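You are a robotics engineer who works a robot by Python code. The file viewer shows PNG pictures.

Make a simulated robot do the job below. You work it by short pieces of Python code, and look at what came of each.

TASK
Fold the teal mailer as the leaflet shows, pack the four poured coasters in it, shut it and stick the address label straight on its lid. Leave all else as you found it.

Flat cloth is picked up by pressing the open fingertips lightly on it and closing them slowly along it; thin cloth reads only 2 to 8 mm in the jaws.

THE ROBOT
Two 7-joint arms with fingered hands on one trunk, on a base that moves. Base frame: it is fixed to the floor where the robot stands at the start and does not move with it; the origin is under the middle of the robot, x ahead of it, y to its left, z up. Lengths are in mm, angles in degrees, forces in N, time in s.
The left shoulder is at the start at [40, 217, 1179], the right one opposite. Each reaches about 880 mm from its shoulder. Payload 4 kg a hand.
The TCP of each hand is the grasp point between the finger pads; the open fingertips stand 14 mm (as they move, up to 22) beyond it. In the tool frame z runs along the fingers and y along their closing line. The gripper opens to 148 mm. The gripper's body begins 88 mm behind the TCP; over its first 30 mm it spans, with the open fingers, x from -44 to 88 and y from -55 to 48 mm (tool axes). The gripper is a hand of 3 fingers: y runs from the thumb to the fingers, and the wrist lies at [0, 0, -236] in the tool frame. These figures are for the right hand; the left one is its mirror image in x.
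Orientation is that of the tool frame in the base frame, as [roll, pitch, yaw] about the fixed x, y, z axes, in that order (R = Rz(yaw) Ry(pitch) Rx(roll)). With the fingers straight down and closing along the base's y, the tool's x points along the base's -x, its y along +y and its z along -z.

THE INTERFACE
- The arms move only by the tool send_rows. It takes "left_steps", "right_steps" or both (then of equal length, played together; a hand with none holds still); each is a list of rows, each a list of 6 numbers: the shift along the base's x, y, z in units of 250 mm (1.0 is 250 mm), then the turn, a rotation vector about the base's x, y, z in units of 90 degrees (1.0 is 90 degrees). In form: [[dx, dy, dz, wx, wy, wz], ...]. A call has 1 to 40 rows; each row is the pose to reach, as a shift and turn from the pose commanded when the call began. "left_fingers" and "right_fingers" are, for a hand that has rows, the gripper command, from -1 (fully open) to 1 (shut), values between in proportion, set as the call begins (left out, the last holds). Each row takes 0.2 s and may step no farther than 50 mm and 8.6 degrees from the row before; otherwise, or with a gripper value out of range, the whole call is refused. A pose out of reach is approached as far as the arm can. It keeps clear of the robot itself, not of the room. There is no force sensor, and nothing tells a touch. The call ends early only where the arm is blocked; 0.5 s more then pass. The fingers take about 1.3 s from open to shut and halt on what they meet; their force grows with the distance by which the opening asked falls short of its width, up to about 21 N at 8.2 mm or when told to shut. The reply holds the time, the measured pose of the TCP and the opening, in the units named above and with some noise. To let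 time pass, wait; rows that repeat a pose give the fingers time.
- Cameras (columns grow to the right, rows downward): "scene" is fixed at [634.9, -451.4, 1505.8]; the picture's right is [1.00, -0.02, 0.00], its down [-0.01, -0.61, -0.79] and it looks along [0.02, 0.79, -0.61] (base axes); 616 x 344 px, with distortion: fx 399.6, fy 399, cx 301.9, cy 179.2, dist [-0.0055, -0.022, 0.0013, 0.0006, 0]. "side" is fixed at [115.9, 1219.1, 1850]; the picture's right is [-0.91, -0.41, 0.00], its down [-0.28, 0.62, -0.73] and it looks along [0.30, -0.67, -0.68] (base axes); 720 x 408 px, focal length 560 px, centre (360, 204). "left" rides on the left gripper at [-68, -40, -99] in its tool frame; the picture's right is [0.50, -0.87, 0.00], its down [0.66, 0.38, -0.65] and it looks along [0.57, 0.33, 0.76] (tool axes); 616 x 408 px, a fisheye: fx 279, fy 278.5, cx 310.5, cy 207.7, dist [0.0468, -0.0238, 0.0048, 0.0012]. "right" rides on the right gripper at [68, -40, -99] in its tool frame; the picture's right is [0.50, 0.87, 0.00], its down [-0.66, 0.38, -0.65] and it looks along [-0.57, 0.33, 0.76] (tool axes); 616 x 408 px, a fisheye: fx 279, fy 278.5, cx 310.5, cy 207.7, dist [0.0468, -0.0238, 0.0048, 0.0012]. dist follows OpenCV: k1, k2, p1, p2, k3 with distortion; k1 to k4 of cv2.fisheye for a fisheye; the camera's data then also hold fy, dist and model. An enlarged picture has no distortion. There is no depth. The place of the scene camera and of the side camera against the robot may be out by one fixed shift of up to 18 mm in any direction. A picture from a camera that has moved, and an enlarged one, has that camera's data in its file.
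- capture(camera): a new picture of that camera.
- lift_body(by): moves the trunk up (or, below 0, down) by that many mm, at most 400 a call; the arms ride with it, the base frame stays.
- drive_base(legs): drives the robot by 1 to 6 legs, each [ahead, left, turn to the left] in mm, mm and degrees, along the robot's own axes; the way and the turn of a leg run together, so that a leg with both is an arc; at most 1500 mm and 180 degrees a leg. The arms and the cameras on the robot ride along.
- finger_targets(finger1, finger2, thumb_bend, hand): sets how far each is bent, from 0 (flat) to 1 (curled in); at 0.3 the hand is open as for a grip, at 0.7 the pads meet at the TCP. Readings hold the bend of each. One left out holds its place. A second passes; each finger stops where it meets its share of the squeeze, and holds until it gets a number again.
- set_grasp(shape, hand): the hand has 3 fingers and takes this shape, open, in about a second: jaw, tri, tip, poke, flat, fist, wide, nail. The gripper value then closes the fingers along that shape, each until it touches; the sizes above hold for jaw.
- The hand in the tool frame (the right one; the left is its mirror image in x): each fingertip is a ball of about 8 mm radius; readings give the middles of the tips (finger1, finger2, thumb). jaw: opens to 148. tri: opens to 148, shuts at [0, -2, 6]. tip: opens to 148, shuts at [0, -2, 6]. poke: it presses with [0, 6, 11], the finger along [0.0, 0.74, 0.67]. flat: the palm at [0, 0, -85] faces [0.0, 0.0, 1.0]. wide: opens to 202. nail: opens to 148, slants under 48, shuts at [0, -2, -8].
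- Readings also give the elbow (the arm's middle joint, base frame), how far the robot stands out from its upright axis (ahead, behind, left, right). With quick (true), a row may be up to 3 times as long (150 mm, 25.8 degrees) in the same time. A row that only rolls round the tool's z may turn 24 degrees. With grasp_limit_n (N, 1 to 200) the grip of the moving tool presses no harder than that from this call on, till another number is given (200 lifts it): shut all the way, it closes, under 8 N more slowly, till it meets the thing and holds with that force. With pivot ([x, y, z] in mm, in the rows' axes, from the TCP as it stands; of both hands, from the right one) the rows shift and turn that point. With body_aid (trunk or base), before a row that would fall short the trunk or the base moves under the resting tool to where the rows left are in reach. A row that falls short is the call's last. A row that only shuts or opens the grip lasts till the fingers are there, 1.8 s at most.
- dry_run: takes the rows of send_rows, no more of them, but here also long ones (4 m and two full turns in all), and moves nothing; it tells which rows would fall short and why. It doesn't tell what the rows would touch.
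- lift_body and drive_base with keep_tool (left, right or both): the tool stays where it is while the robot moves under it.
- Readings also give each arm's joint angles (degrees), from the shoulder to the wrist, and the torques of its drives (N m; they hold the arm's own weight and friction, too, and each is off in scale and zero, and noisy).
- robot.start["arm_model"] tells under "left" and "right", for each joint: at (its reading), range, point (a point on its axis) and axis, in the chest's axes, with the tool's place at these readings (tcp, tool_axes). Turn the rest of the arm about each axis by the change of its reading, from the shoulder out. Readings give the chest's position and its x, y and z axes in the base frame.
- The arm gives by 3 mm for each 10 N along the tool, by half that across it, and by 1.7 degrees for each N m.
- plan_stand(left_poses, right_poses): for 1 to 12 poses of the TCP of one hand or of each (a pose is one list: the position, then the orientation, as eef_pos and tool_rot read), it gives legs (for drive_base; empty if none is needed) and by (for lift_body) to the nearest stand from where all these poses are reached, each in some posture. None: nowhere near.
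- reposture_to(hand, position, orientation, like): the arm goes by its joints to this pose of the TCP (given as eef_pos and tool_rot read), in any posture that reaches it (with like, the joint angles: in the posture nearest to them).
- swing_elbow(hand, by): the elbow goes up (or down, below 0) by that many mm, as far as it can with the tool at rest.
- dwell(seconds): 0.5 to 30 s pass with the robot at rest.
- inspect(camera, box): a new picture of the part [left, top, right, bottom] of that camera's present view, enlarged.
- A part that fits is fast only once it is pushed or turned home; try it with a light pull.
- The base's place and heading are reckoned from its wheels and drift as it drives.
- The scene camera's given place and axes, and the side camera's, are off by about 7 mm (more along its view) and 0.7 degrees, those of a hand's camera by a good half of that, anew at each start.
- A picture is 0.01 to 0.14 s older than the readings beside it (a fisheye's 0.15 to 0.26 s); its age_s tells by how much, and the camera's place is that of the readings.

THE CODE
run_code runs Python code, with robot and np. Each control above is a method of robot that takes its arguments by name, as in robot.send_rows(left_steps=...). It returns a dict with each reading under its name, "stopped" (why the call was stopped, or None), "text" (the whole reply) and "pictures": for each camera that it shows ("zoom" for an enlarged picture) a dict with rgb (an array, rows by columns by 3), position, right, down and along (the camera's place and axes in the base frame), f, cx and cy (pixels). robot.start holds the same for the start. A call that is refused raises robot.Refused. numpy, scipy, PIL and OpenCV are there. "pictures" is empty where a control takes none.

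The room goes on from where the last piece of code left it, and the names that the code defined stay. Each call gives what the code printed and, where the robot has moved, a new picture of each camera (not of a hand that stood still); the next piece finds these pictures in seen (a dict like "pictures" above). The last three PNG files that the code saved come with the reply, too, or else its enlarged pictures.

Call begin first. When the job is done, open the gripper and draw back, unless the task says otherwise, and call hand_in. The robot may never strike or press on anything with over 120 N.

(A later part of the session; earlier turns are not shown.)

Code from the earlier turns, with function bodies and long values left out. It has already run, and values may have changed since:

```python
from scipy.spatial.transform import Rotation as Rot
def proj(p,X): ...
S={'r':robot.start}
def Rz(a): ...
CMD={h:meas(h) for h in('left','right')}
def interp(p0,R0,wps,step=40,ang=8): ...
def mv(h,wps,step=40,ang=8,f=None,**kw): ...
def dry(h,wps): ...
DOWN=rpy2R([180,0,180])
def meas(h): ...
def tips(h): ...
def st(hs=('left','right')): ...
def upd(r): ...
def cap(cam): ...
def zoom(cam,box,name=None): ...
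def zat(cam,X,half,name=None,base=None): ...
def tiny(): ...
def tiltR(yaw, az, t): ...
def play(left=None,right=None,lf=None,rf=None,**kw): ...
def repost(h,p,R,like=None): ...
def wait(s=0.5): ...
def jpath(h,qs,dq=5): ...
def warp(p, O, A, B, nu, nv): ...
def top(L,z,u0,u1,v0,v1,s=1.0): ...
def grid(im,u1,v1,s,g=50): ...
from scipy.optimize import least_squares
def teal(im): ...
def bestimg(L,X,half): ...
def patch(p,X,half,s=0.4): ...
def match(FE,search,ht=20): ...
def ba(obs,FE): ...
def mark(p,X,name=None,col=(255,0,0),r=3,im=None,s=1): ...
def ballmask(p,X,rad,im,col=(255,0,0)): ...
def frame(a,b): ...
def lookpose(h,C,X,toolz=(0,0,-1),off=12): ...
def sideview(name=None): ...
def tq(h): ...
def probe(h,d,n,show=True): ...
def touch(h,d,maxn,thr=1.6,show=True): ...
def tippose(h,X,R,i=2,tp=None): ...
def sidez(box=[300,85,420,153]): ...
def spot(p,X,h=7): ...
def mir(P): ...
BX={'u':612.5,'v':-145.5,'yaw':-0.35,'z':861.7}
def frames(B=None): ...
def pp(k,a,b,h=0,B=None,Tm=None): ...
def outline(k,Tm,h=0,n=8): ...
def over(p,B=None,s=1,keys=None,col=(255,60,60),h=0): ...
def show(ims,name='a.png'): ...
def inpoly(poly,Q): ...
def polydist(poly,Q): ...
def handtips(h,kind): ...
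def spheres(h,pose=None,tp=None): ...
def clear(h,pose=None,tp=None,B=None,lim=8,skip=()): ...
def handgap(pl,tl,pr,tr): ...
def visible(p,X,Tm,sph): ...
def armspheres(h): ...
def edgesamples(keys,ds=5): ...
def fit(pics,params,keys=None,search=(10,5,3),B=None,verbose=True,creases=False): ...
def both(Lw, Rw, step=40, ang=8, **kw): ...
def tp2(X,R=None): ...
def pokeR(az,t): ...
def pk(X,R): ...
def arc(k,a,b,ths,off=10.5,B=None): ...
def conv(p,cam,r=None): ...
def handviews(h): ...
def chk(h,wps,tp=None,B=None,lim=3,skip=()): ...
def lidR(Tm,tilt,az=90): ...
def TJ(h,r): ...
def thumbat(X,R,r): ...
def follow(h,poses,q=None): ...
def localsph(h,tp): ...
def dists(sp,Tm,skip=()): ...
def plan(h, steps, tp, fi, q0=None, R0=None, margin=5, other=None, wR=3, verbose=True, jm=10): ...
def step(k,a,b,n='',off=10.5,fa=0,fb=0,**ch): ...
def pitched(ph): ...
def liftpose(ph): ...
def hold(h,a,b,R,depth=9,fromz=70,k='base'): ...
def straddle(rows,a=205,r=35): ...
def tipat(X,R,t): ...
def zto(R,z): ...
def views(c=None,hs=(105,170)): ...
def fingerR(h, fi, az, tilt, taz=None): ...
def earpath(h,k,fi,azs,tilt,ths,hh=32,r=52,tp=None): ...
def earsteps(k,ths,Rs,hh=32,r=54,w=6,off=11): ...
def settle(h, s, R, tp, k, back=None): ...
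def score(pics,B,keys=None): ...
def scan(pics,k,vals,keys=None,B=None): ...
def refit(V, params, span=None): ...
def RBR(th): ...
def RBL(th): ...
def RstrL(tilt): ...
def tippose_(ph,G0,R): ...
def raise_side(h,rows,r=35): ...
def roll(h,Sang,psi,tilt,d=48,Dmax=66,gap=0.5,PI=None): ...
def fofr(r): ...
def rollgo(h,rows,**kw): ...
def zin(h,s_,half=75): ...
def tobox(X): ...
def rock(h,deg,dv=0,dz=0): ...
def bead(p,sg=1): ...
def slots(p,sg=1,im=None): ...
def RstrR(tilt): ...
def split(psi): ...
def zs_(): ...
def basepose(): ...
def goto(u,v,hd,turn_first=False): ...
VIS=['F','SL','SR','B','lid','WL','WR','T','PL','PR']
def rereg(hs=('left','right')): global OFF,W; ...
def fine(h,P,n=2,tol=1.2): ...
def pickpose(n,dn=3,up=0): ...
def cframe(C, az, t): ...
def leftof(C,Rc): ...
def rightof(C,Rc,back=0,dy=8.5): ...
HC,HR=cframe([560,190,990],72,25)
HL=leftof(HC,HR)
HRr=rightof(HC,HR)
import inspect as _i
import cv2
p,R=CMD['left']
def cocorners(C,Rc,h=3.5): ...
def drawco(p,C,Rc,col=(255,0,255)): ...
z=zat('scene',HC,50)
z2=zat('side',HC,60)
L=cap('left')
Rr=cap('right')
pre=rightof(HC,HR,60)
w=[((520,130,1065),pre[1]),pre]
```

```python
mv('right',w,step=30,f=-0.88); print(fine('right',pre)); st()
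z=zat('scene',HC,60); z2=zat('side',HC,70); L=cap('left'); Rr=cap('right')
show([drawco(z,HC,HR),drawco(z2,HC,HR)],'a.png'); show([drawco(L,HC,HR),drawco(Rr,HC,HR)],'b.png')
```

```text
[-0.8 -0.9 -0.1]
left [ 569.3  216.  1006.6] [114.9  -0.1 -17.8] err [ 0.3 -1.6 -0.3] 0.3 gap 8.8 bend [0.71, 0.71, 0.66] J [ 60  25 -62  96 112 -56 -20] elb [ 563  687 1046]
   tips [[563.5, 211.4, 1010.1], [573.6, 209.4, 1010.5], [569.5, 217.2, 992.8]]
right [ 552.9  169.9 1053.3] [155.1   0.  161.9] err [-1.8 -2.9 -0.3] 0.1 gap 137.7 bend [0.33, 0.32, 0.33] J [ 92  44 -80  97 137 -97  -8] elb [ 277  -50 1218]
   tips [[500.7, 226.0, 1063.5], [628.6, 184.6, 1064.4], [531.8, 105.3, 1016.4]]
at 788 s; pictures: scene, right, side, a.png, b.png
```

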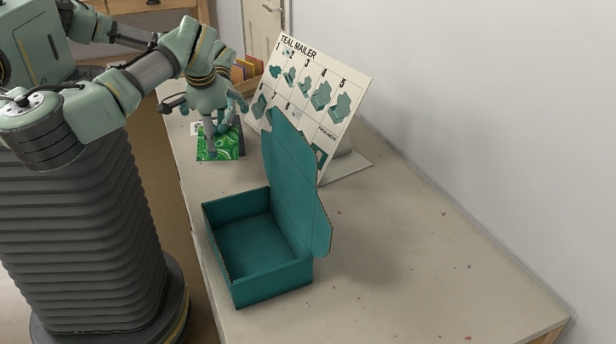

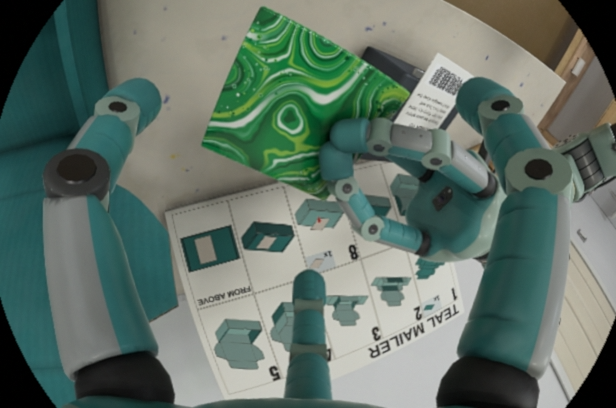

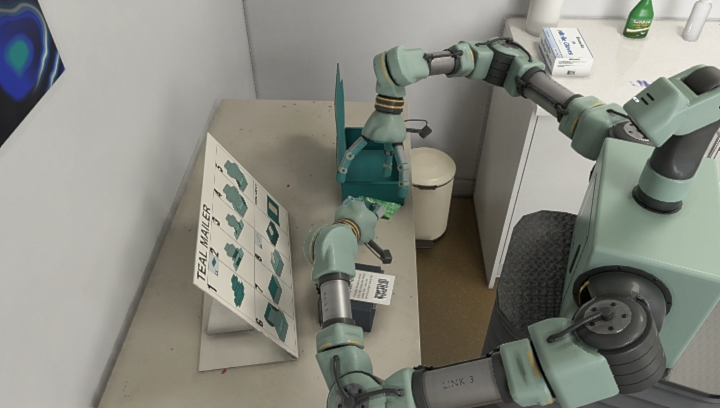

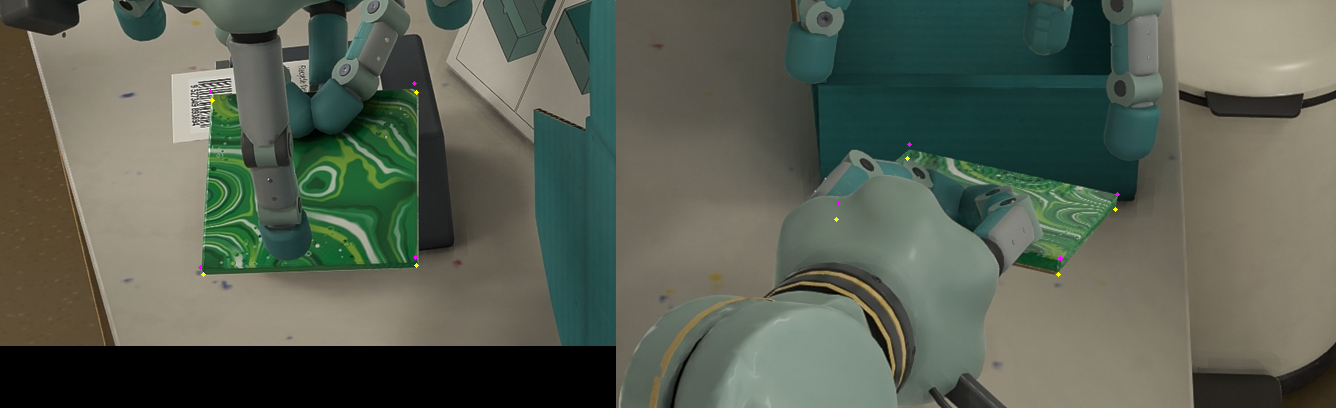

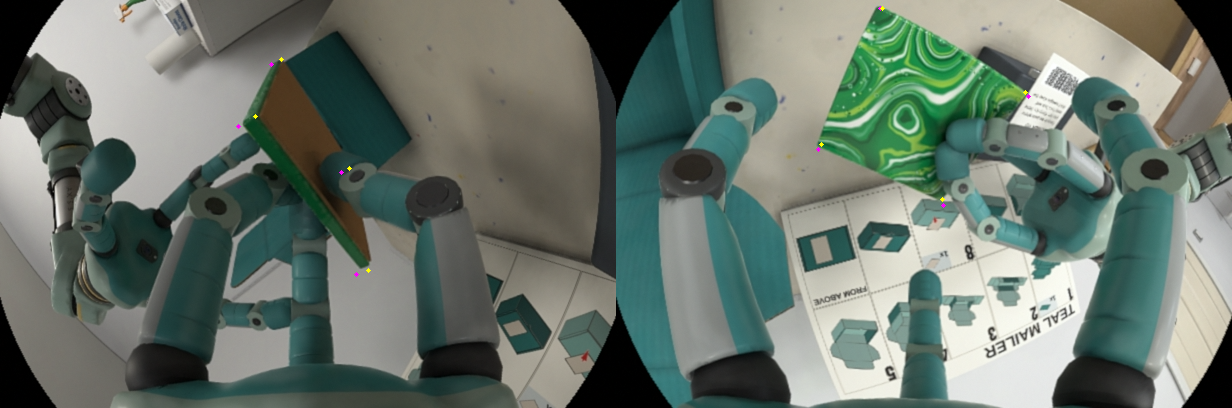

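```python
def coedges(C,Rc,hw=48.5,ht=3.5):
    out=[]
    for ax,sg in((0,1),(0,-1),(1,1),(1,-1)):
        for zs in(1,-1):
            n1=np.zeros(3); n1[ax]=sg; n2=np.array([0,0,zs]); d=np.zeros(3); d[1-ax]=1
            for t in np.linspace(-42,42,15): out.append((n1*hw+n2*ht+d*t,d,n1,n2))
    return out
CE=coedges(0,0)
def cofit(pics,C,Rc,search=(5,3,2),rotw=0.3,verbose=True,hw=48.5):
    Q=np.array([e[0] for e in CE]); D=np.array([e[1] for e in CE]); N1=np.array([e[2] for e in CE]); N2=np.array([e[3] for e in CE])
    sph=np.concatenate([spheres(h)[0] for h in('left','right')]); x=np.zeros(6)
    def pose(x): return C+Rc@x[:3],Rc@Rot.from_rotvec(np.radians(x[3:6])).as_matrix()
    for sr in search:
        c,R=pose(x); X=c+Q@R.T; Dw=D@R.T; ob=[]
        for pi,p in enumerate(pics):
            im=np.log(cv2.GaussianBlur(np.ascontiguousarray(p['rgb']).astype(np.float32),(0,0),0.8)+25); H,Wd=im.shape[:2]
            v=p['position']-X; sil=((v*(N1@R.T)).sum(1)>0)!=((v*(N2@R.T)).sum(1)>0); uv=proj(p,X)
            L_=np.linalg.norm(v,axis=1); e=v/L_[:,None]; rel=sph[None,:,:3]-X[:,None]; t=(rel*e[:,None]).sum(2); dd=np.linalg.norm(rel-t[...,None]*e[:,None],axis=2)
            own=np.linalg.norm(sph[:,:3]-p['position'],axis=1)>sph[:,3]+12
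            occ=((dd<sph[None,:,3]+3)&(t<L_[:,None])&(t>-25)&own[None]&(sph[None,:,3]<22)).any(1)
            i=np.where(sil&~occ&(uv[:,0]>3)&(uv[:,0]<Wd-4)&(uv[:,1]>3)&(uv[:,1]<H-4))[0]
            if not len(i): continue
            n=np.cross(-v[i],Dw[i]); n/=np.linalg.norm(n,axis=1,keepdims=True); ss=np.linspace(-sr,sr,int(sr*8)+1); prof=0
            for dl in(-2,-1,0,1,2):
                Y=X[i,None]+Dw[i,None]*dl+n[:,None]*ss[None,:,None]; w=proj(p,Y.reshape(-1,3)).astype(np.float32).reshape(len(i),len(ss),2)
                prof=prof+cv2.remap(im,w[...,0],w[...,1],cv2.INTER_LINEAR,borderMode=cv2.BORDER_REPLICATE)/5
            g=np.linalg.norm(prof[:,8:]-prof[:,:-8],axis=2); sm=ss[4:-4]; j=(g*(1-0.3*(sm/sr)**2)).argmax(1); good=(g[np.arange(len(i)),j]>0.12)&(j>0)&(j<len(sm)-1)
            for a,b,cc in zip(i[good],sm[j[good]],n[good]):
                Y=X[a]+cc*b; nn=np.cross(Y-p['position'],Dw[a]); nn/=np.linalg.norm(nn); ob.append((a,nn,nn@Y,p.get('w',1. if p['cam'] in('left','right') else .4),pi))
        I=np.array([o[0] for o in ob]); N=np.array([o[1] for o in ob]); K=np.array([o[2] for o in ob]); Wt=np.array([o[3] for o in ob]); PI=np.array([o[4] for o in ob])
        def f(x):
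            c,R=pose(x); return np.r_[(((c+Q[I]@R.T)*N).sum(1)-K)*Wt,x[:3]*0.1,x[3:]*rotw]
        x=least_squares(f,x,loss='cauchy',f_scale=max(.7,sr/4)).x
    e=f(x)[:len(I)]/Wt
    if verbose: print('shift/rot in coaster frame',x.round(1),[(int((PI==k).sum()),round(float(np.median(np.abs(e[PI==k]))),2)) for k in range(len(pics)) if (PI==k).any()])
    return pose(x)
cofit([L],HC,HR); cofit([Rr],HC,HR); cofit([z,z2],HC,HR); cofit([L,Rr],HC,HR); C1,R1=cofit([L,Rr,z,z2],HC,HR)
show([drawco(z,C1,R1),drawco(z2,C1,R1)],'a.png'); show([drawco(L,C1,R1),drawco(Rr,C1,R1)],'b.png')
```

```text
shift/rot in coaster frame [ 0.4 -3.9 -1.4  0.1  0.9 -0.3] [(37, 0.04)]
shift/rot in coaster frame [-0.8 -1.7  0.5 -0.2  4.  -0. ] [(48, 0.09)]
shift/rot in coaster frame [ 1.1  0.5 -1.6 -0.4  1.5 -0.4] [(45, 0.14), (33, 0.19)]
shift/rot in coaster frame [-0.5 -2.1 -2.1 -0.2  0.7  0.2] [(39, 0.25), (45, 0.24)]
shift/rot in coaster frame [-0.2 -2.1 -2.1 -0.2  1.2  0.1] [(36, 0.12), (43, 0.26), (17, 0.66), (24, 0.24)]
at 788 s; pictures: a.png, b.png
```

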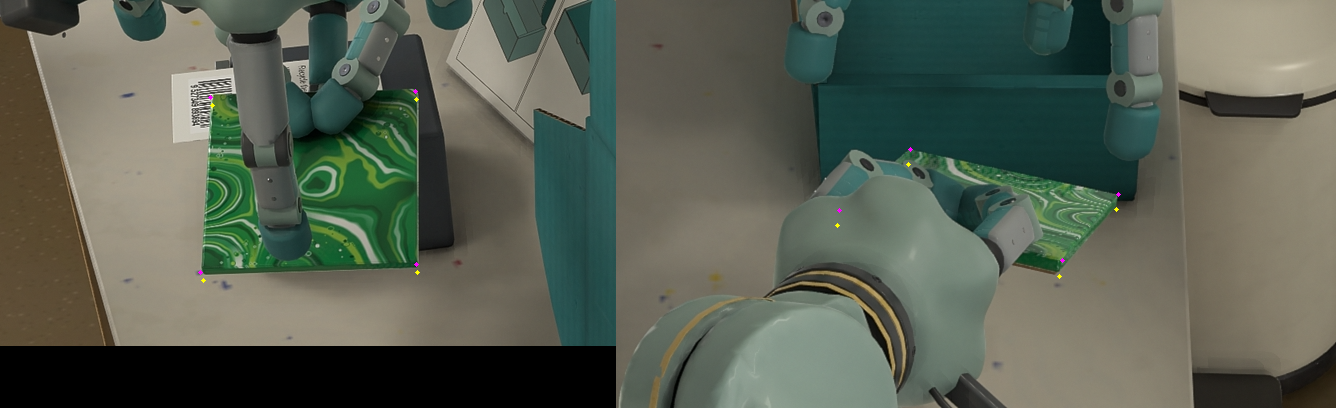

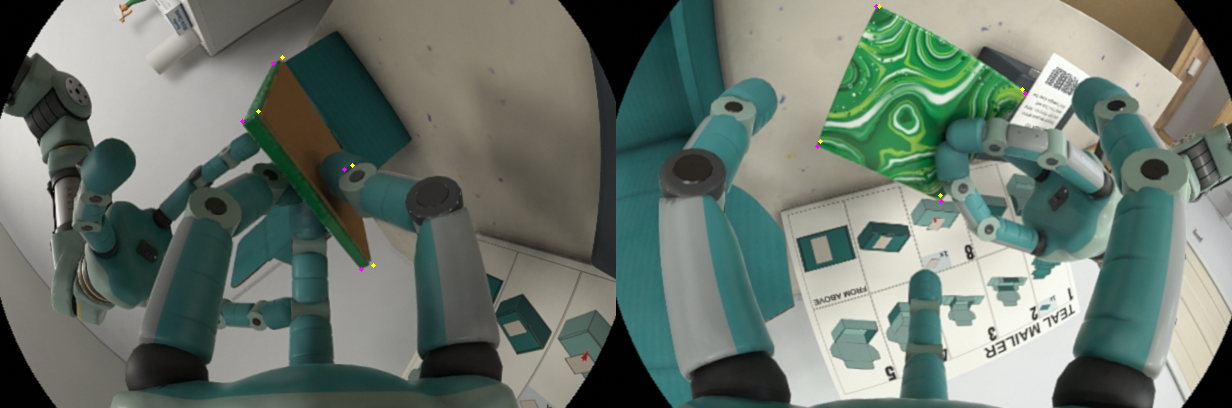

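```python
def gofine(h,P,step=15):
    P=(np.array(P[0],float),P[1]); off=CMD[h][0]-meas(h)[0]
    off=np.clip(off,-3,3)
    mv(h,[(P[0]+off,P[1])],step=step); return fine(h,P,n=3,tol=0.8)
G=rightof(C1,R1,-0.5,dy=5)
print(gofine('right',G)); st()
def inco(X,C,Rc): return (np.array(X)-C)@Rc
z=zat('scene',HC,60); z2=zat('side',HC,70); L=cap('left'); Rr=cap('right')
C2,R2=cofit([L,Rr,z,z2],C1,R1); print(inco(tips('right'),C2,R2).round(1), inco(tips('left'),C2,R2).round(1))
show([drawco(z,C2,R2),drawco(z2,C2,R2)],'a.png'); show([drawco(L,C2,R2),drawco(Rr,C2,R2)],'b.png')
```

```text
[ 0.4 -0.5  0. ]
left [ 569.1  216.  1006.7] [114.9  -0.2 -17.8] err [ 0.1 -1.6 -0.2] 0.3 gap 8.8 bend [0.71, 0.71, 0.66] J [ 60  25 -62  96 112 -56 -20] elb [ 563  687 1046]
   tips [[563.3, 211.4, 1010.2], [573.4, 209.4, 1010.6], [569.3, 217.1, 992.9]]
right [560.7 190.7 994.3] [155.   -0.8 162.6] err [-1.2 -1.4 -1. ] 0.3 gap 137.7 bend [0.33, 0.32, 0.33] J [ 85  41 -81  98 129 -91 -10] elb [ 286  -42 1184]
   tips [[507.9, 246.1, 1005.5], [636.4, 206.2, 1004.5], [539.9, 126.1, 957.3]]
shift/rot in coaster frame [ 0.4 -2.8  1.   0.5  0.1 -0.2] [(34, 0.05), (45, 0.05), (20, 0.5), (9, 0.05)]
[[-67.2  45.1  -2.3]
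 [ 67.3  46.5  -1. ]
 [  0.5 -69.7   0.2]] [[-4.  32.9 10.1]
 [ 6.2 34.1 10.1]
 [ 0.3 32.1 -8.6]]
at 791 s; pictures: scene, right, side, a.png, b.png
```

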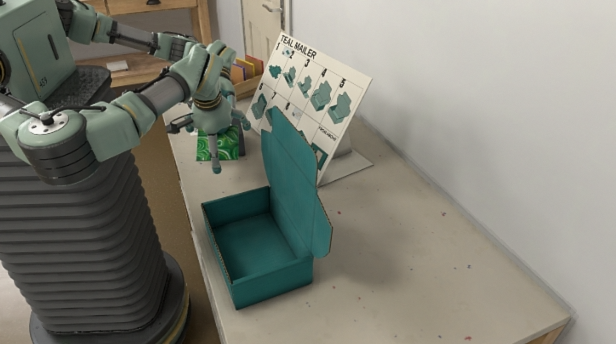

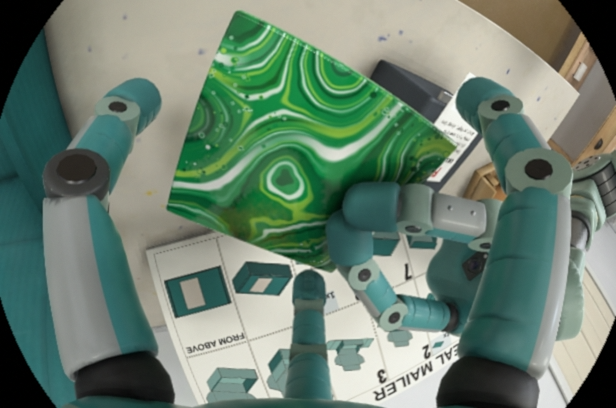

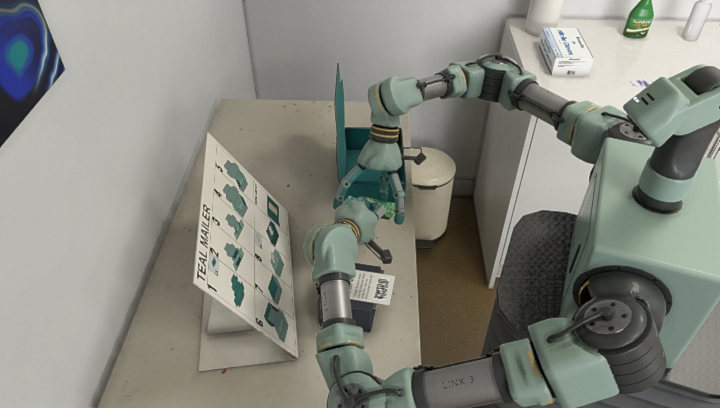

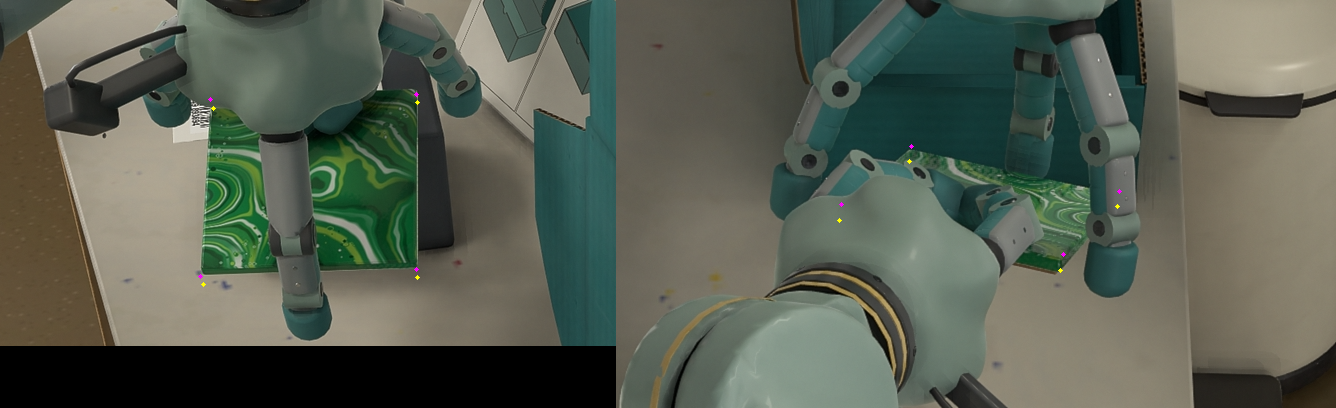

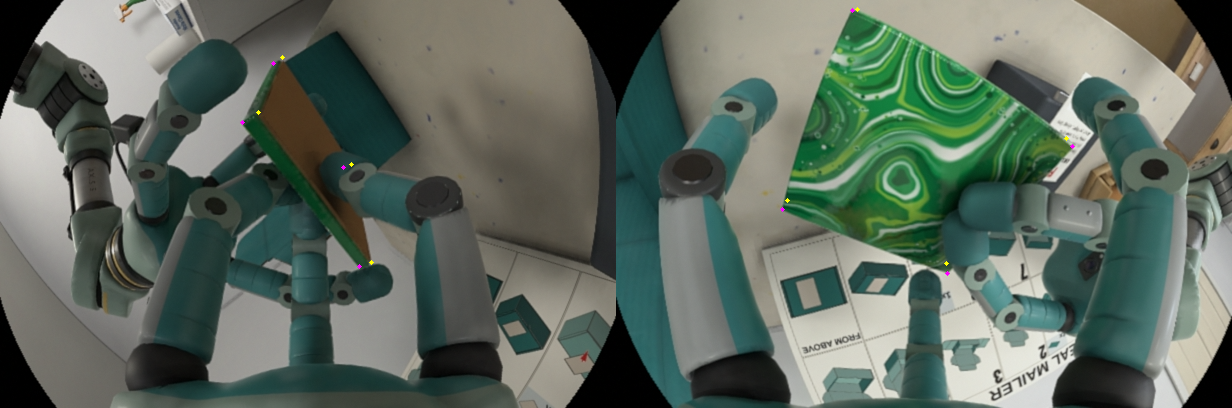

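```python
print(TJ('right',65), np.array(S['r']['right_fingertips']))
G=rightof(C2,R2,0.5,dy=3)
print(gofine('right',G)); play(right=[CMD['right']]*2,rf=fofr(70)); st('right'); print(np.array(S['r']['right_fingertips']))
L=cap('left'); Rr=cap('right')
C3,R3=cofit([L,Rr],C2,R2); print(inco(tips('right'),C3,R3).round(1))
z=zat('scene',HC,45); zl=zoom('left',[140,20,420,320])
show([z,zl],'a.png')
```

```text
[[ 56.3  32.5   6. ]
 [-56.3  32.5   6. ]
 [  0.  -65.    6. ]] [[ 67.1  37.9   6.3]
 [-67.4  38.6   5.7]
 [  0.  -77.2   4.8]]
[ 0.  -0.5  0.3]
right [559.2 186.1 994.4] [154.9  -1.4 162.6] err [-2.  -2.1 -0.4] 0.3 gap 123.2 bend [0.37, 0.37, 0.37] J [ 85  42 -81  97 130 -92 -10] elb [ 286  -40 1180]
   tips [[512.0, 236.6, 1005.7], [626.9, 200.8, 1002.8], [539.6, 127.9, 959.9]]
[[ 60.4  35.1   5.6]
 [-60.   35.3   5.6]
 [  0.5 -70.2   5.2]]
shift/rot in coaster frame [-0.8  2.5 -0.7 -0.3 -0.4  0.1] [(25, 0.26), (43, 0.07)]
[[-59.6  35.8   2.5]
 [ 60.8  35.9   1.2]
 [  0.3 -69.6   2.2]]
at 794 s; pictures: scene, right, side, a.png
```

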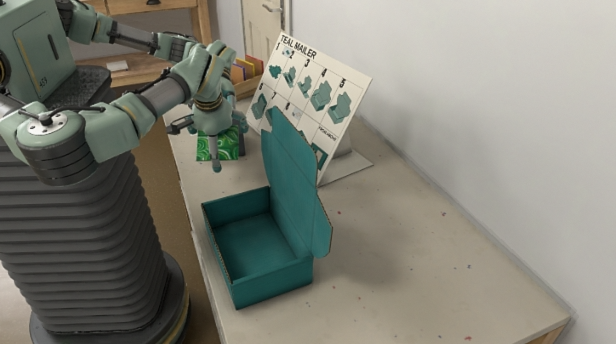

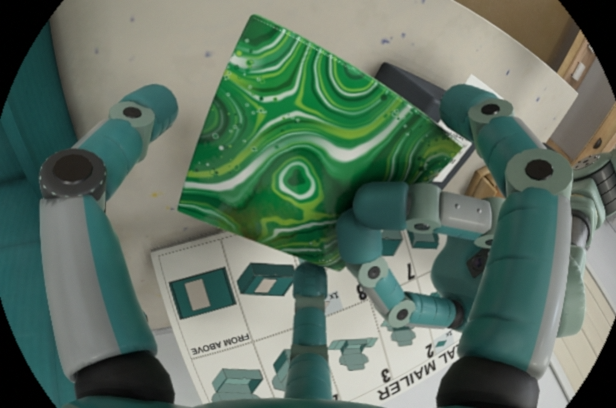

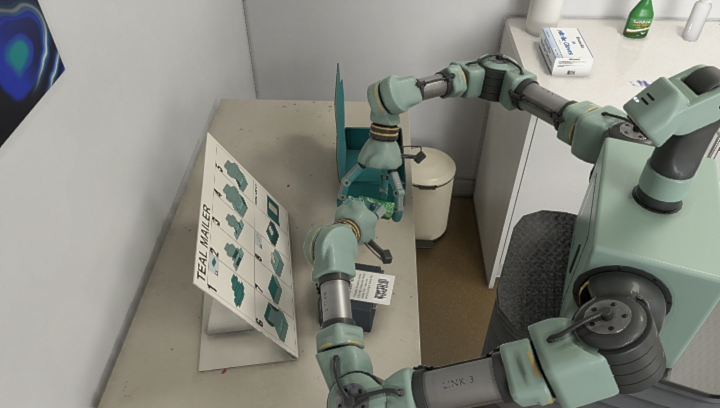

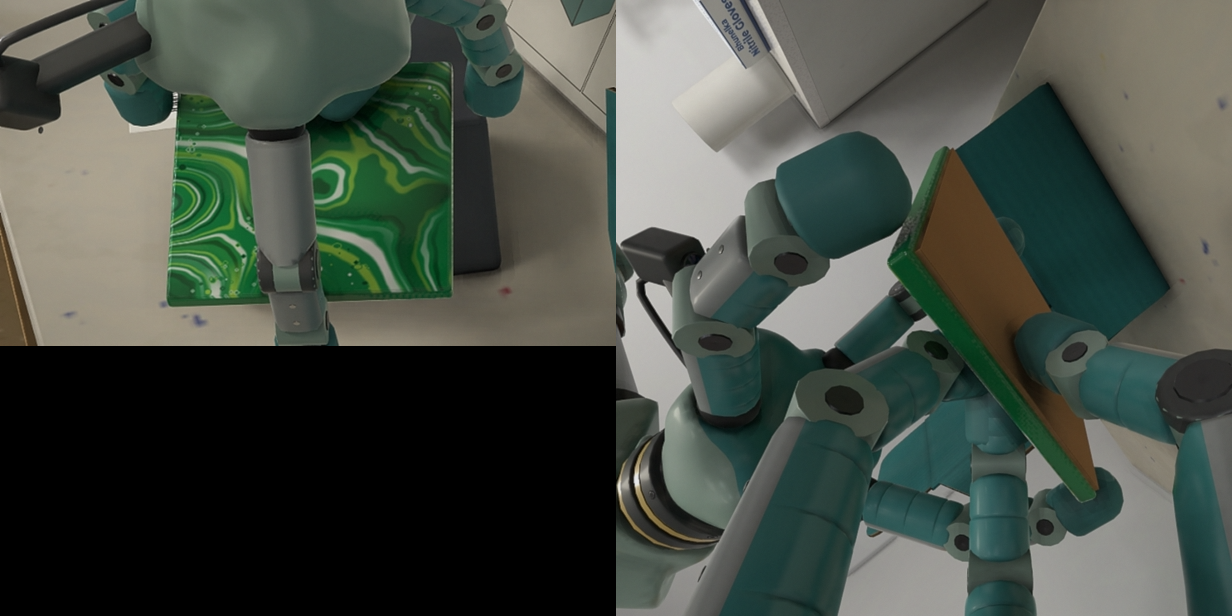

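```python
p,R=CMD['right']; mv('right',[(p-R3[:,2]*2.0,R)]); 
play(right=[CMD['right']]*2,rf=1.0,grasp_limit_n=12); wait(0.6); st(); print(np.array(S['r']['right_fingertips']))
L=cap('left'); Rr=cap('right')
C4,R4=cofit([L,Rr],C3,R3); print(inco(tips('right'),C4,R4).round(1))
z=zat('scene',HC,50); zl=zoom('left',[140,20,420,320])
show([z,zl],'a.png')
```

```text
left [ 569.   215.8 1006.5] [114.9  -0.2 -17.8] err [ 0.  -1.9 -0.4] 0.3 gap 8.7 bend [0.71, 0.71, 0.66] J [ 60  25 -62  96 112 -56 -20] elb [ 560  687 1049]
   tips [[563.2, 211.1, 1010.0], [573.3, 209.1, 1010.4], [569.2, 216.9, 992.7]]
right [560.2 187.6 992.1] [154.9  -1.3 162.6] err [-1.2 -1.4 -0.9] 0.3 gap 106.4 bend [0.4, 0.41, 0.42] J [ 84  42 -81  97 130 -92 -10] elb [ 287  -41 1182]
   tips [[516.4, 232.3, 1000.8], [620.7, 199.1, 997.9], [545.4, 141.9, 962.2]]
[[ 55.3  29.9   5.8]
 [-54.1  29.3   6. ]
 [ -0.2 -56.2   6.7]]
shift/rot in coaster frame [-1.  -0.7  0.1  0.1 -0.   0.3] [(13, 0.08), (31, 0.1)]
[[-52.8  32.1  -0.9]
 [ 56.6  31.   -2.1]
 [  2.3 -54.2  -2.2]]
at 797 s; pictures: scene, right, side, a.png
```

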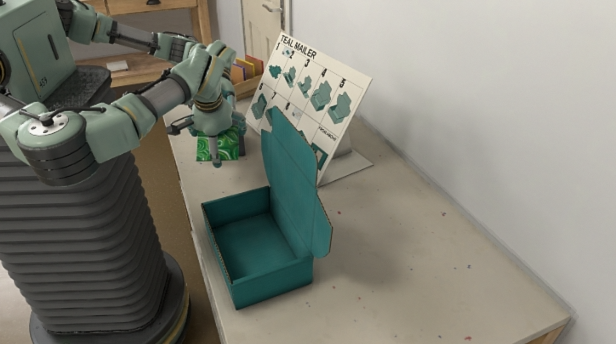

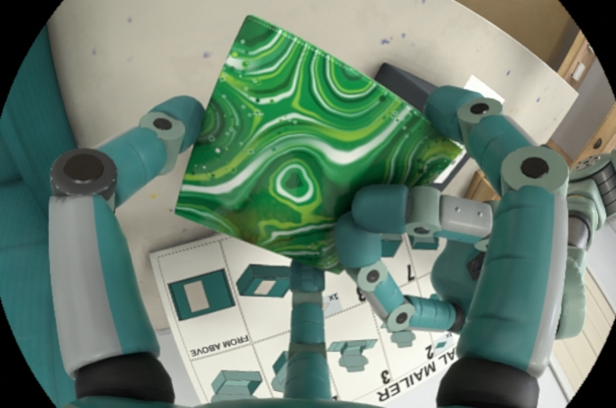

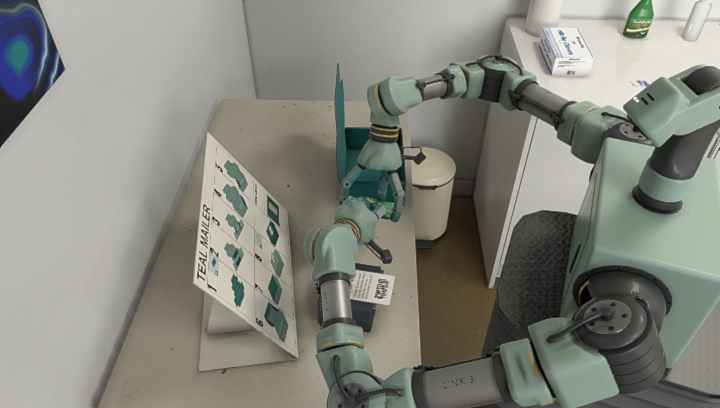

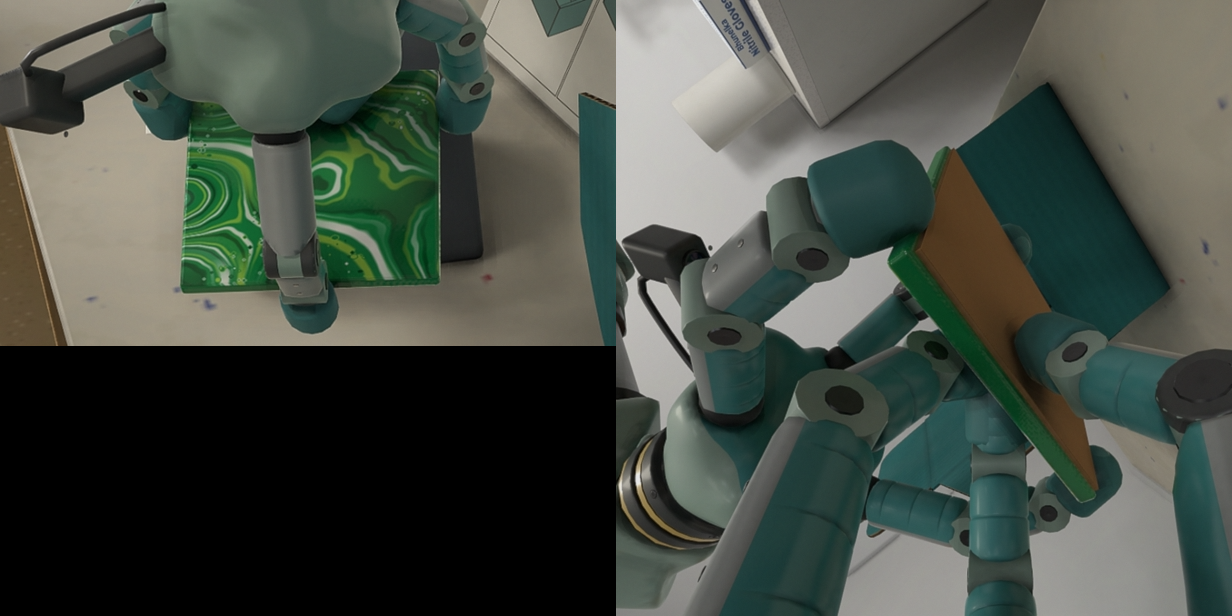

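```python
play(left=[CMD['left']]*2,lf=0.74); wait(1.5); st(); print(np.array(S['r']['right_fingertips']))
L=cap('left'); Rr=cap('right')
C5,R5=cofit([L,Rr],C4,R4); print(inco(tips('right'),C5,R5).round(1),inco(tips('left'),C5,R5).round(1))
z=zat('scene',HC,50); zl=zoom('left',[140,20,420,320])
show([z,zl],'a.png')
```

```text
left [ 567.5  216.7 1008.6] [114.9  -0.2 -17.8] err [-1.5 -1.   1.7] 0.3 gap 19.8 bend [0.65, 0.65, 0.64] J [ 60  24 -62  97 112 -56 -20] elb [ 559  691 1050]
   tips [[550.1, 212.8, 1013.4], [578.8, 203.7, 1014.7], [568.2, 218.7, 990.0]]
right [560.3 187.2 991.4] [154.9  -1.3 162.6] err [-1.2 -1.8 -1.6] 0.3 gap 106.5 bend [0.4, 0.41, 0.42] J [ 84  42 -81  97 130 -92 -10] elb [ 285  -40 1181]
   tips [[516.7, 233.1, 1000.7], [620.2, 199.2, 997.7], [545.4, 141.4, 961.5]]
[[ 55.5  31.3   5.8]
 [-53.5  29.8   5.7]
 [ -0.2 -56.2   6.7]]
shift/rot in coaster frame [ 0.1  0.1  0.2  0.   0.4 -0.1] [(15, 0.19), (30, 0.2)]
[[-53.   32.6  -1.9]
 [ 56.   30.9  -2. ]
 [  2.5 -55.   -2.7]] [[-15.3  29.9  14.3]
 [ 14.8  30.6  16. ]
 [  0.7  30.  -11.3]]
at 801 s; pictures: scene, left, side, a.png
```

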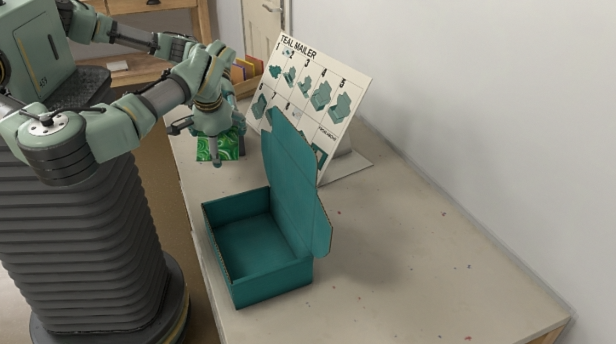

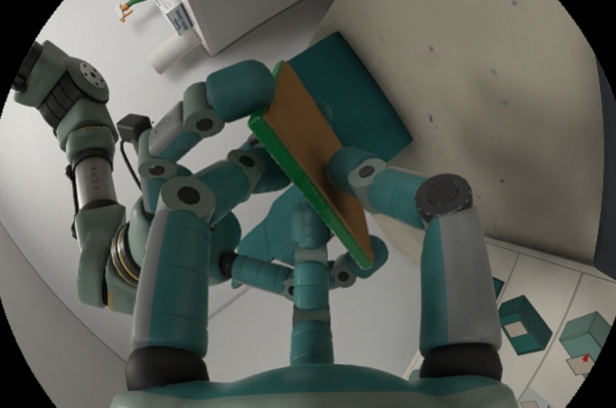

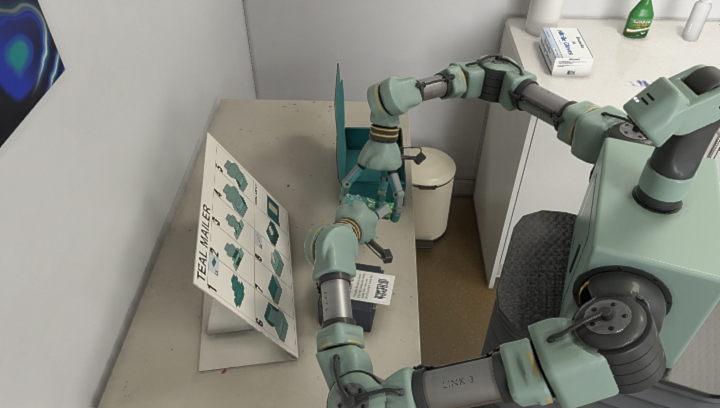

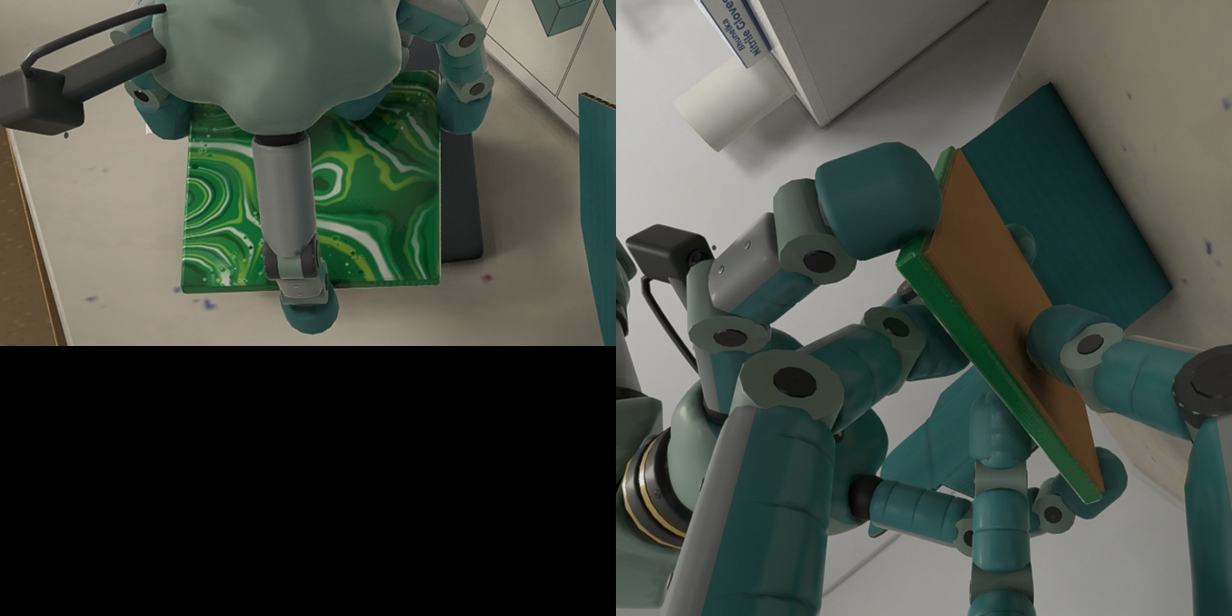

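```python
p,R=CMD['left']; mv('left',[(p-R5[:,2]*3.0,R)]); wait(1.5); print(np.array(S['r']['right_fingertips']))
L=cap('left'); Rr=cap('right')
C6,R6=cofit([L,Rr],C5,R5); print(inco(tips('right'),C6,R6).round(1),inco(tips('left'),C6,R6).round(1))
zl=zoom('left',[140,20,420,320])
show([zl],'a.png')
```

```text
[[ 55.5  31.3   5.8]
 [-53.3  31.2   6.1]
 [  0.  -56.    5.9]]
shift/rot in coaster frame [-0.2  0.4  0.4 -0.   0.1  0.2] [(15, 0.06), (31, 0.26)]
[[-52.6  32.5  -2.6]
 [ 56.2  31.8  -2.8]
 [  2.4 -55.1  -2.5]] [[-14.2  29.2   8.9]
 [ 15.9  29.8  10.8]
 [  1.9  29.2 -16.6]]
at 803 s; pictures: scene, side, a.png
```

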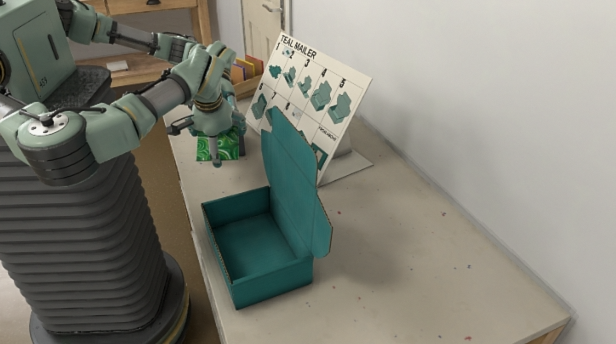

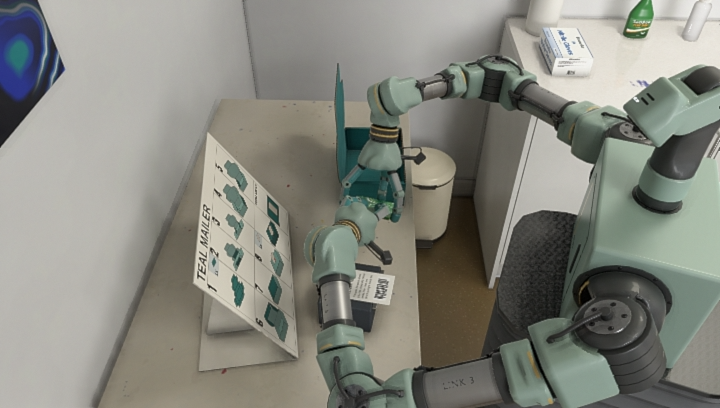

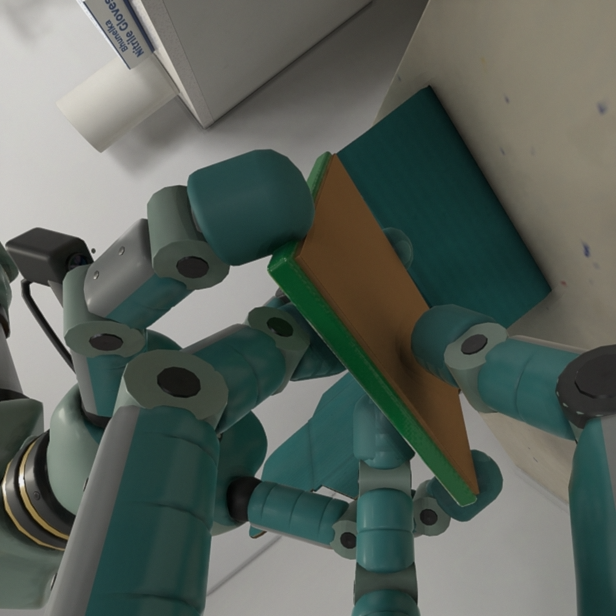

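```python
p,R=CMD['left']; q=p+R6[:,2]*2.5
mv('left',[(q,R),(q+R6[:,1]*40,R)],step=10); mv('left',[(q+R6[:,1]*100+[0,0,20],R)],step=25); print(np.array(S['r']['right_fingertips']))
L=cap('left'); Rr=cap('right')
C7,R7=cofit([L,Rr],C6,R6); print(inco(tips('right'),C7,R7).round(1))
pr,Rt=meas('right'); GC=(Rt.T@(C7-pr),Rt.T@R7); print('coaster in tool',GC)
show([drawco(L,C7,R7),drawco(Rr,C7,R7)],'a.png')
def toolfor(C,Rc,GC): Rt=Rc@GC[1].T; return (C-Rt@GC[0],Rt)
Ct,Rct=cframe(pp('base',0,0,8),90+BX['yaw'],0); print(Ct,toolfor(Ct,Rct,GC))
```

```text
[[ 55.5  31.3   5.8]
 [-53.8  30.9   6.7]
 [  0.6 -54.    6.1]]
shift/rot in coaster frame [ 0.1  0.6  0.7 -0.4  0.5 -0.3] [(27, 0.2), (40, 0.27)]
[[-52.6  32.3  -3.3]
 [ 56.7  31.6  -3.4]
 [  2.1 -53.1  -3.6]]
coaster in tool (array([ 2.8, -0.8,  2.8]), array([[-1.,  0., -0.],
       [ 0.,  1.,  0.],
       [ 0.,  0., -1.]]))
[562.6 -71.2 869.7] (array([565.4, -70.4, 872.5]), array([[-1., -0.,  0.],
       [-0.,  1.,  0.],
       [-0.,  0., -1.]]))
at 806 s; pictures: scene, left, side, a.png
```

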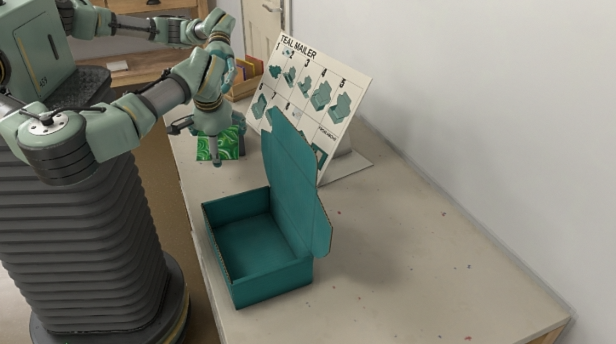

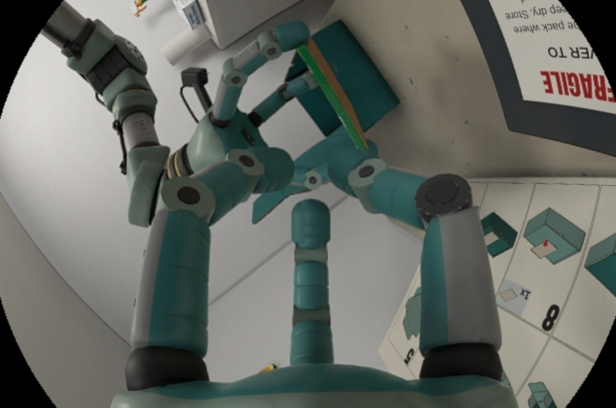

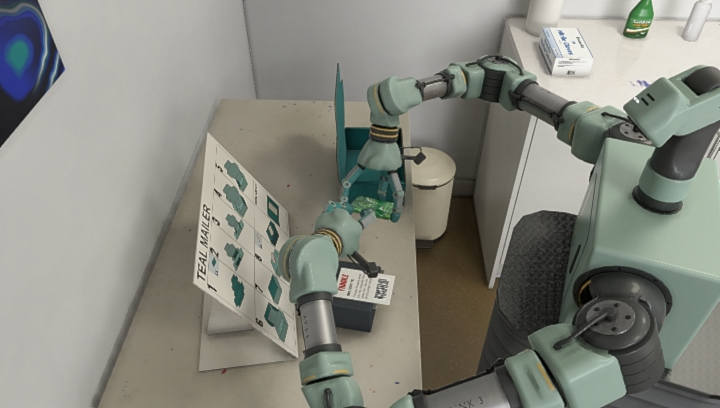

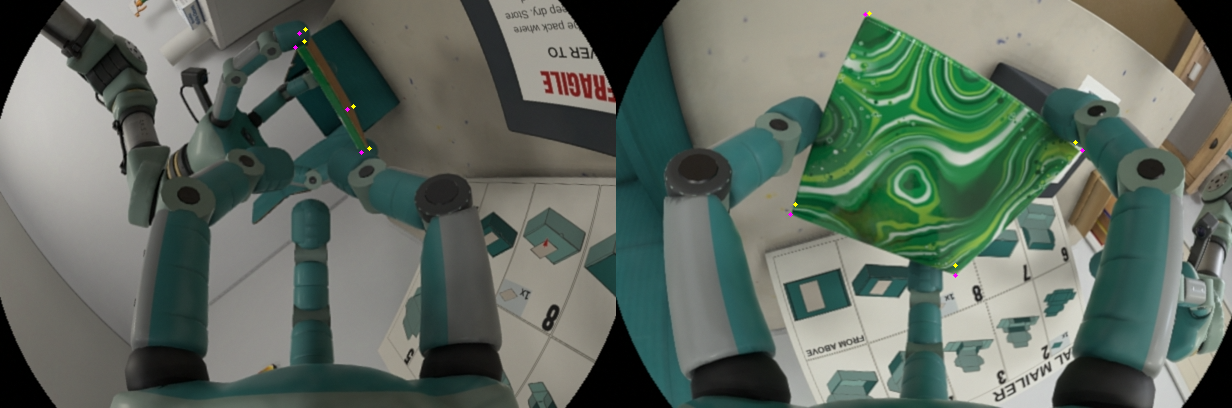

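```python
def boxtool(z,a=0,b=0):
    tp=np.array(S['r']['right_fingertips']); Rt=Rz(BX['yaw'])@DOWN; c=pp('base',a,b,0); c[2]=z
    xm=(tp[0,0]+tp[1,0])/2; ym=tp[2,1]+54.7
    return (c-Rt@[xm,ym,0],Rt)
w=[((550,120,1030),tiltR(-10,80,10)),boxtool(1000,-3),boxtool(965)]
print(chk('right',w+[boxtool(877)],np.array(S['r']['right_fingertips']),lim=8))
mv('right',w,step=20,ang=5); print(fine('right',boxtool(965))); st('right'); print(np.array(S['r']['right_fingertips']))
Rr=cap('right'); Bb=dict(BX); V=[Rr,zat('scene',pp('base',0,0,60),110),zat('side',pp('base',0,0,60),80)]
fit([Rr],['u','v','yaw'],B=Bb,keys=VIS,search=(6,4,3)); Bc=dict(BX); fit(V[1:],['u','v','yaw'],B=Bc,keys=VIS,search=(6,4,3))
show([over(Rr)],'a.png'); show(V[1:],'b.png')
```

```text
{'base': ('2D!', -2, [563.0, -72.0, 877.0]), 'table': ('2D!', 1, [563.0, -72.0, 877.0])}
[0.2 0.2 0.2]
right [563.6 -71.7 965.2] [-179.8    0.1 -179.1] err [-1.3 -1.6 -1.2] 0.2 gap 106.6 bend [0.4, 0.41, 0.43] J [  86   43  -81   65  122 -115  -50] elb [ 277  -48 1187]
   tips [[507.8, -40.6, 958.8], [617.0, -39.8, 959.5], [563.9, -125.7, 959.3]]
[[ 55.3  32.    6.2]
 [-53.9  31.1   5.7]
 [  0.6 -54.    6.1]]
{'u': 563.6, 'v': -79.6, 'yaw': 2.5} inl {'F': (21, 22), 'SL': (12, 13), 'WL': (12, 12), 'WR': (5, 5)}
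{'u': 562.9, 'v': -70.1, 'yaw': 1.2} inl {'F': (80, 80), 'SL': (35, 35), 'SR': (27, 27), 'T': (16, 16), 'WL': (40, 40), 'WR': (49, 49)}
at 811 s; pictures: scene, right, side, a.png, b.png
```

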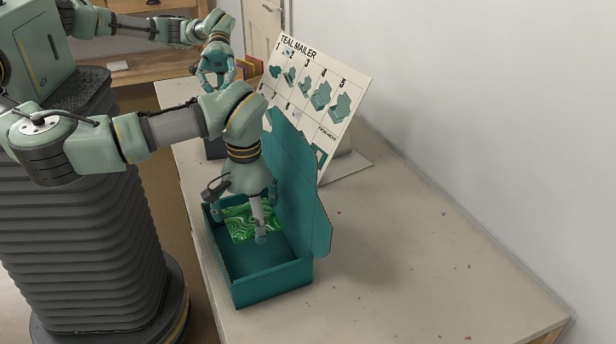

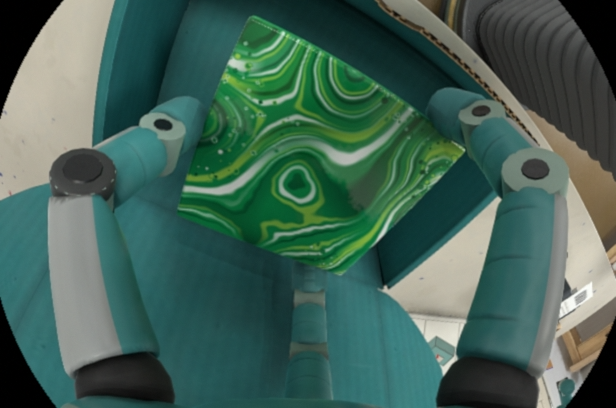

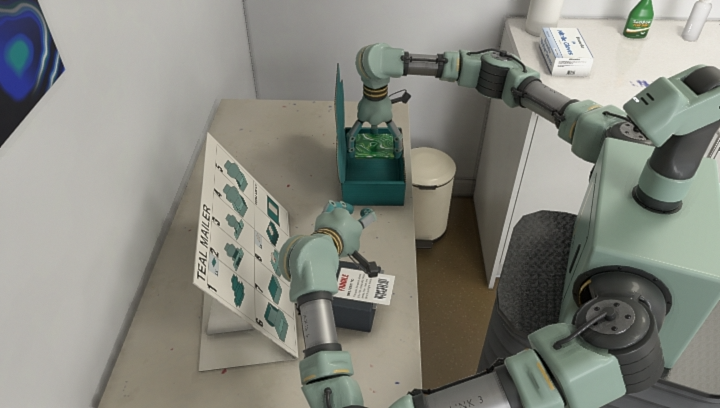

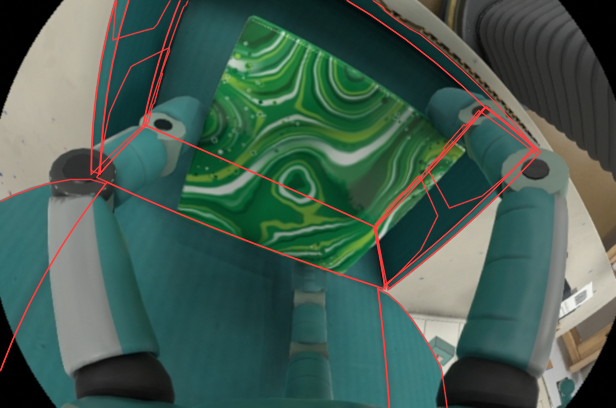

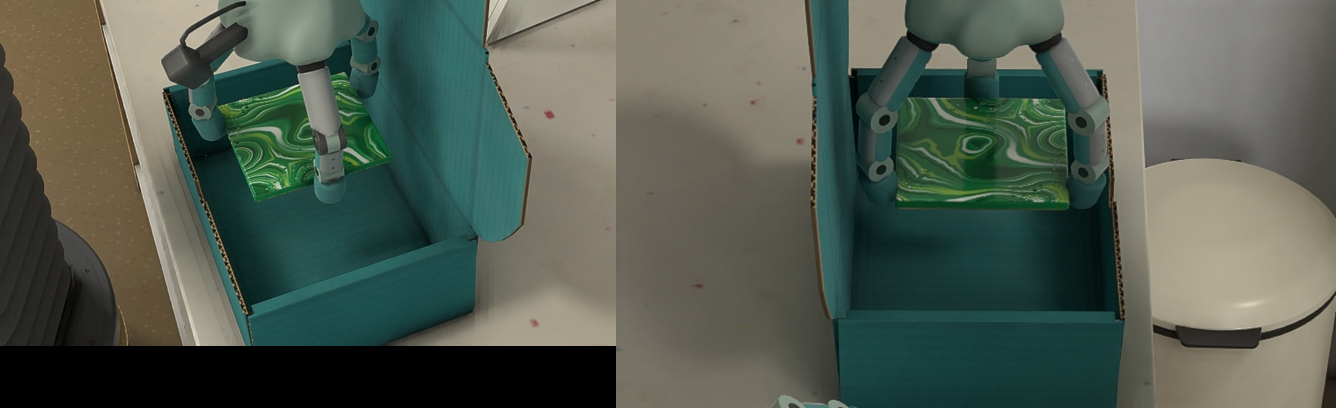

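```python
print(gofine('right',boxtool(925,0.5),step=15)); print(gofine('right',boxtool(886,0.5),step=12))
touch('right',[0,0,-1.5],6,thr=1.2); st('right')
V=[zat('scene',pp('base',0,0,60),110),zat('side',pp('base',0,0,60),70)]; show(V,'b.png')
```

```text
[-1.1  0.9  0.3]
[-0.9  0.7 -0.8]
[566.  -69.1 883. ] meas [563.2 -71.4 883.3] F 0 tips z [876.9 877.3 877.4]
[566.  -69.1 881.5] meas [563.8 -70.1 882. ] F -0.7 tips z [875.6 876.  876.1]
[566.  -69.1 880. ] meas [563.8 -70.5 878.1] F -1.0 tips z [871.7 872.1 872.2]
[566.  -69.1 878.5] meas [564.7 -71.1 877.7] F -0.2 tips z [871.3 871.7 871.8]
[566.  -69.1 877. ] meas [564.8 -71.7 877.2] F 0.5 tips z [870.8 871.2 871.2]
[566.  -69.1 875.5] meas [563.7 -70.6 877.5] F 3.6 tips z [871.1 871.6 871.5]
right [563.7 -70.6 877.5] [-179.9    0.2 -179.1] err [-2.3 -1.6  2. ] 0.2 gap 106.5 bend [0.4, 0.41, 0.43] J [  76   41  -78   62  112 -104  -58] elb [ 279  -39 1139]
   tips [[507.9, -39.5, 871.1], [616.7, -37.4, 871.6], [564.0, -124.7, 871.5]]
at 821 s; pictures: scene, right, side, b.png
```

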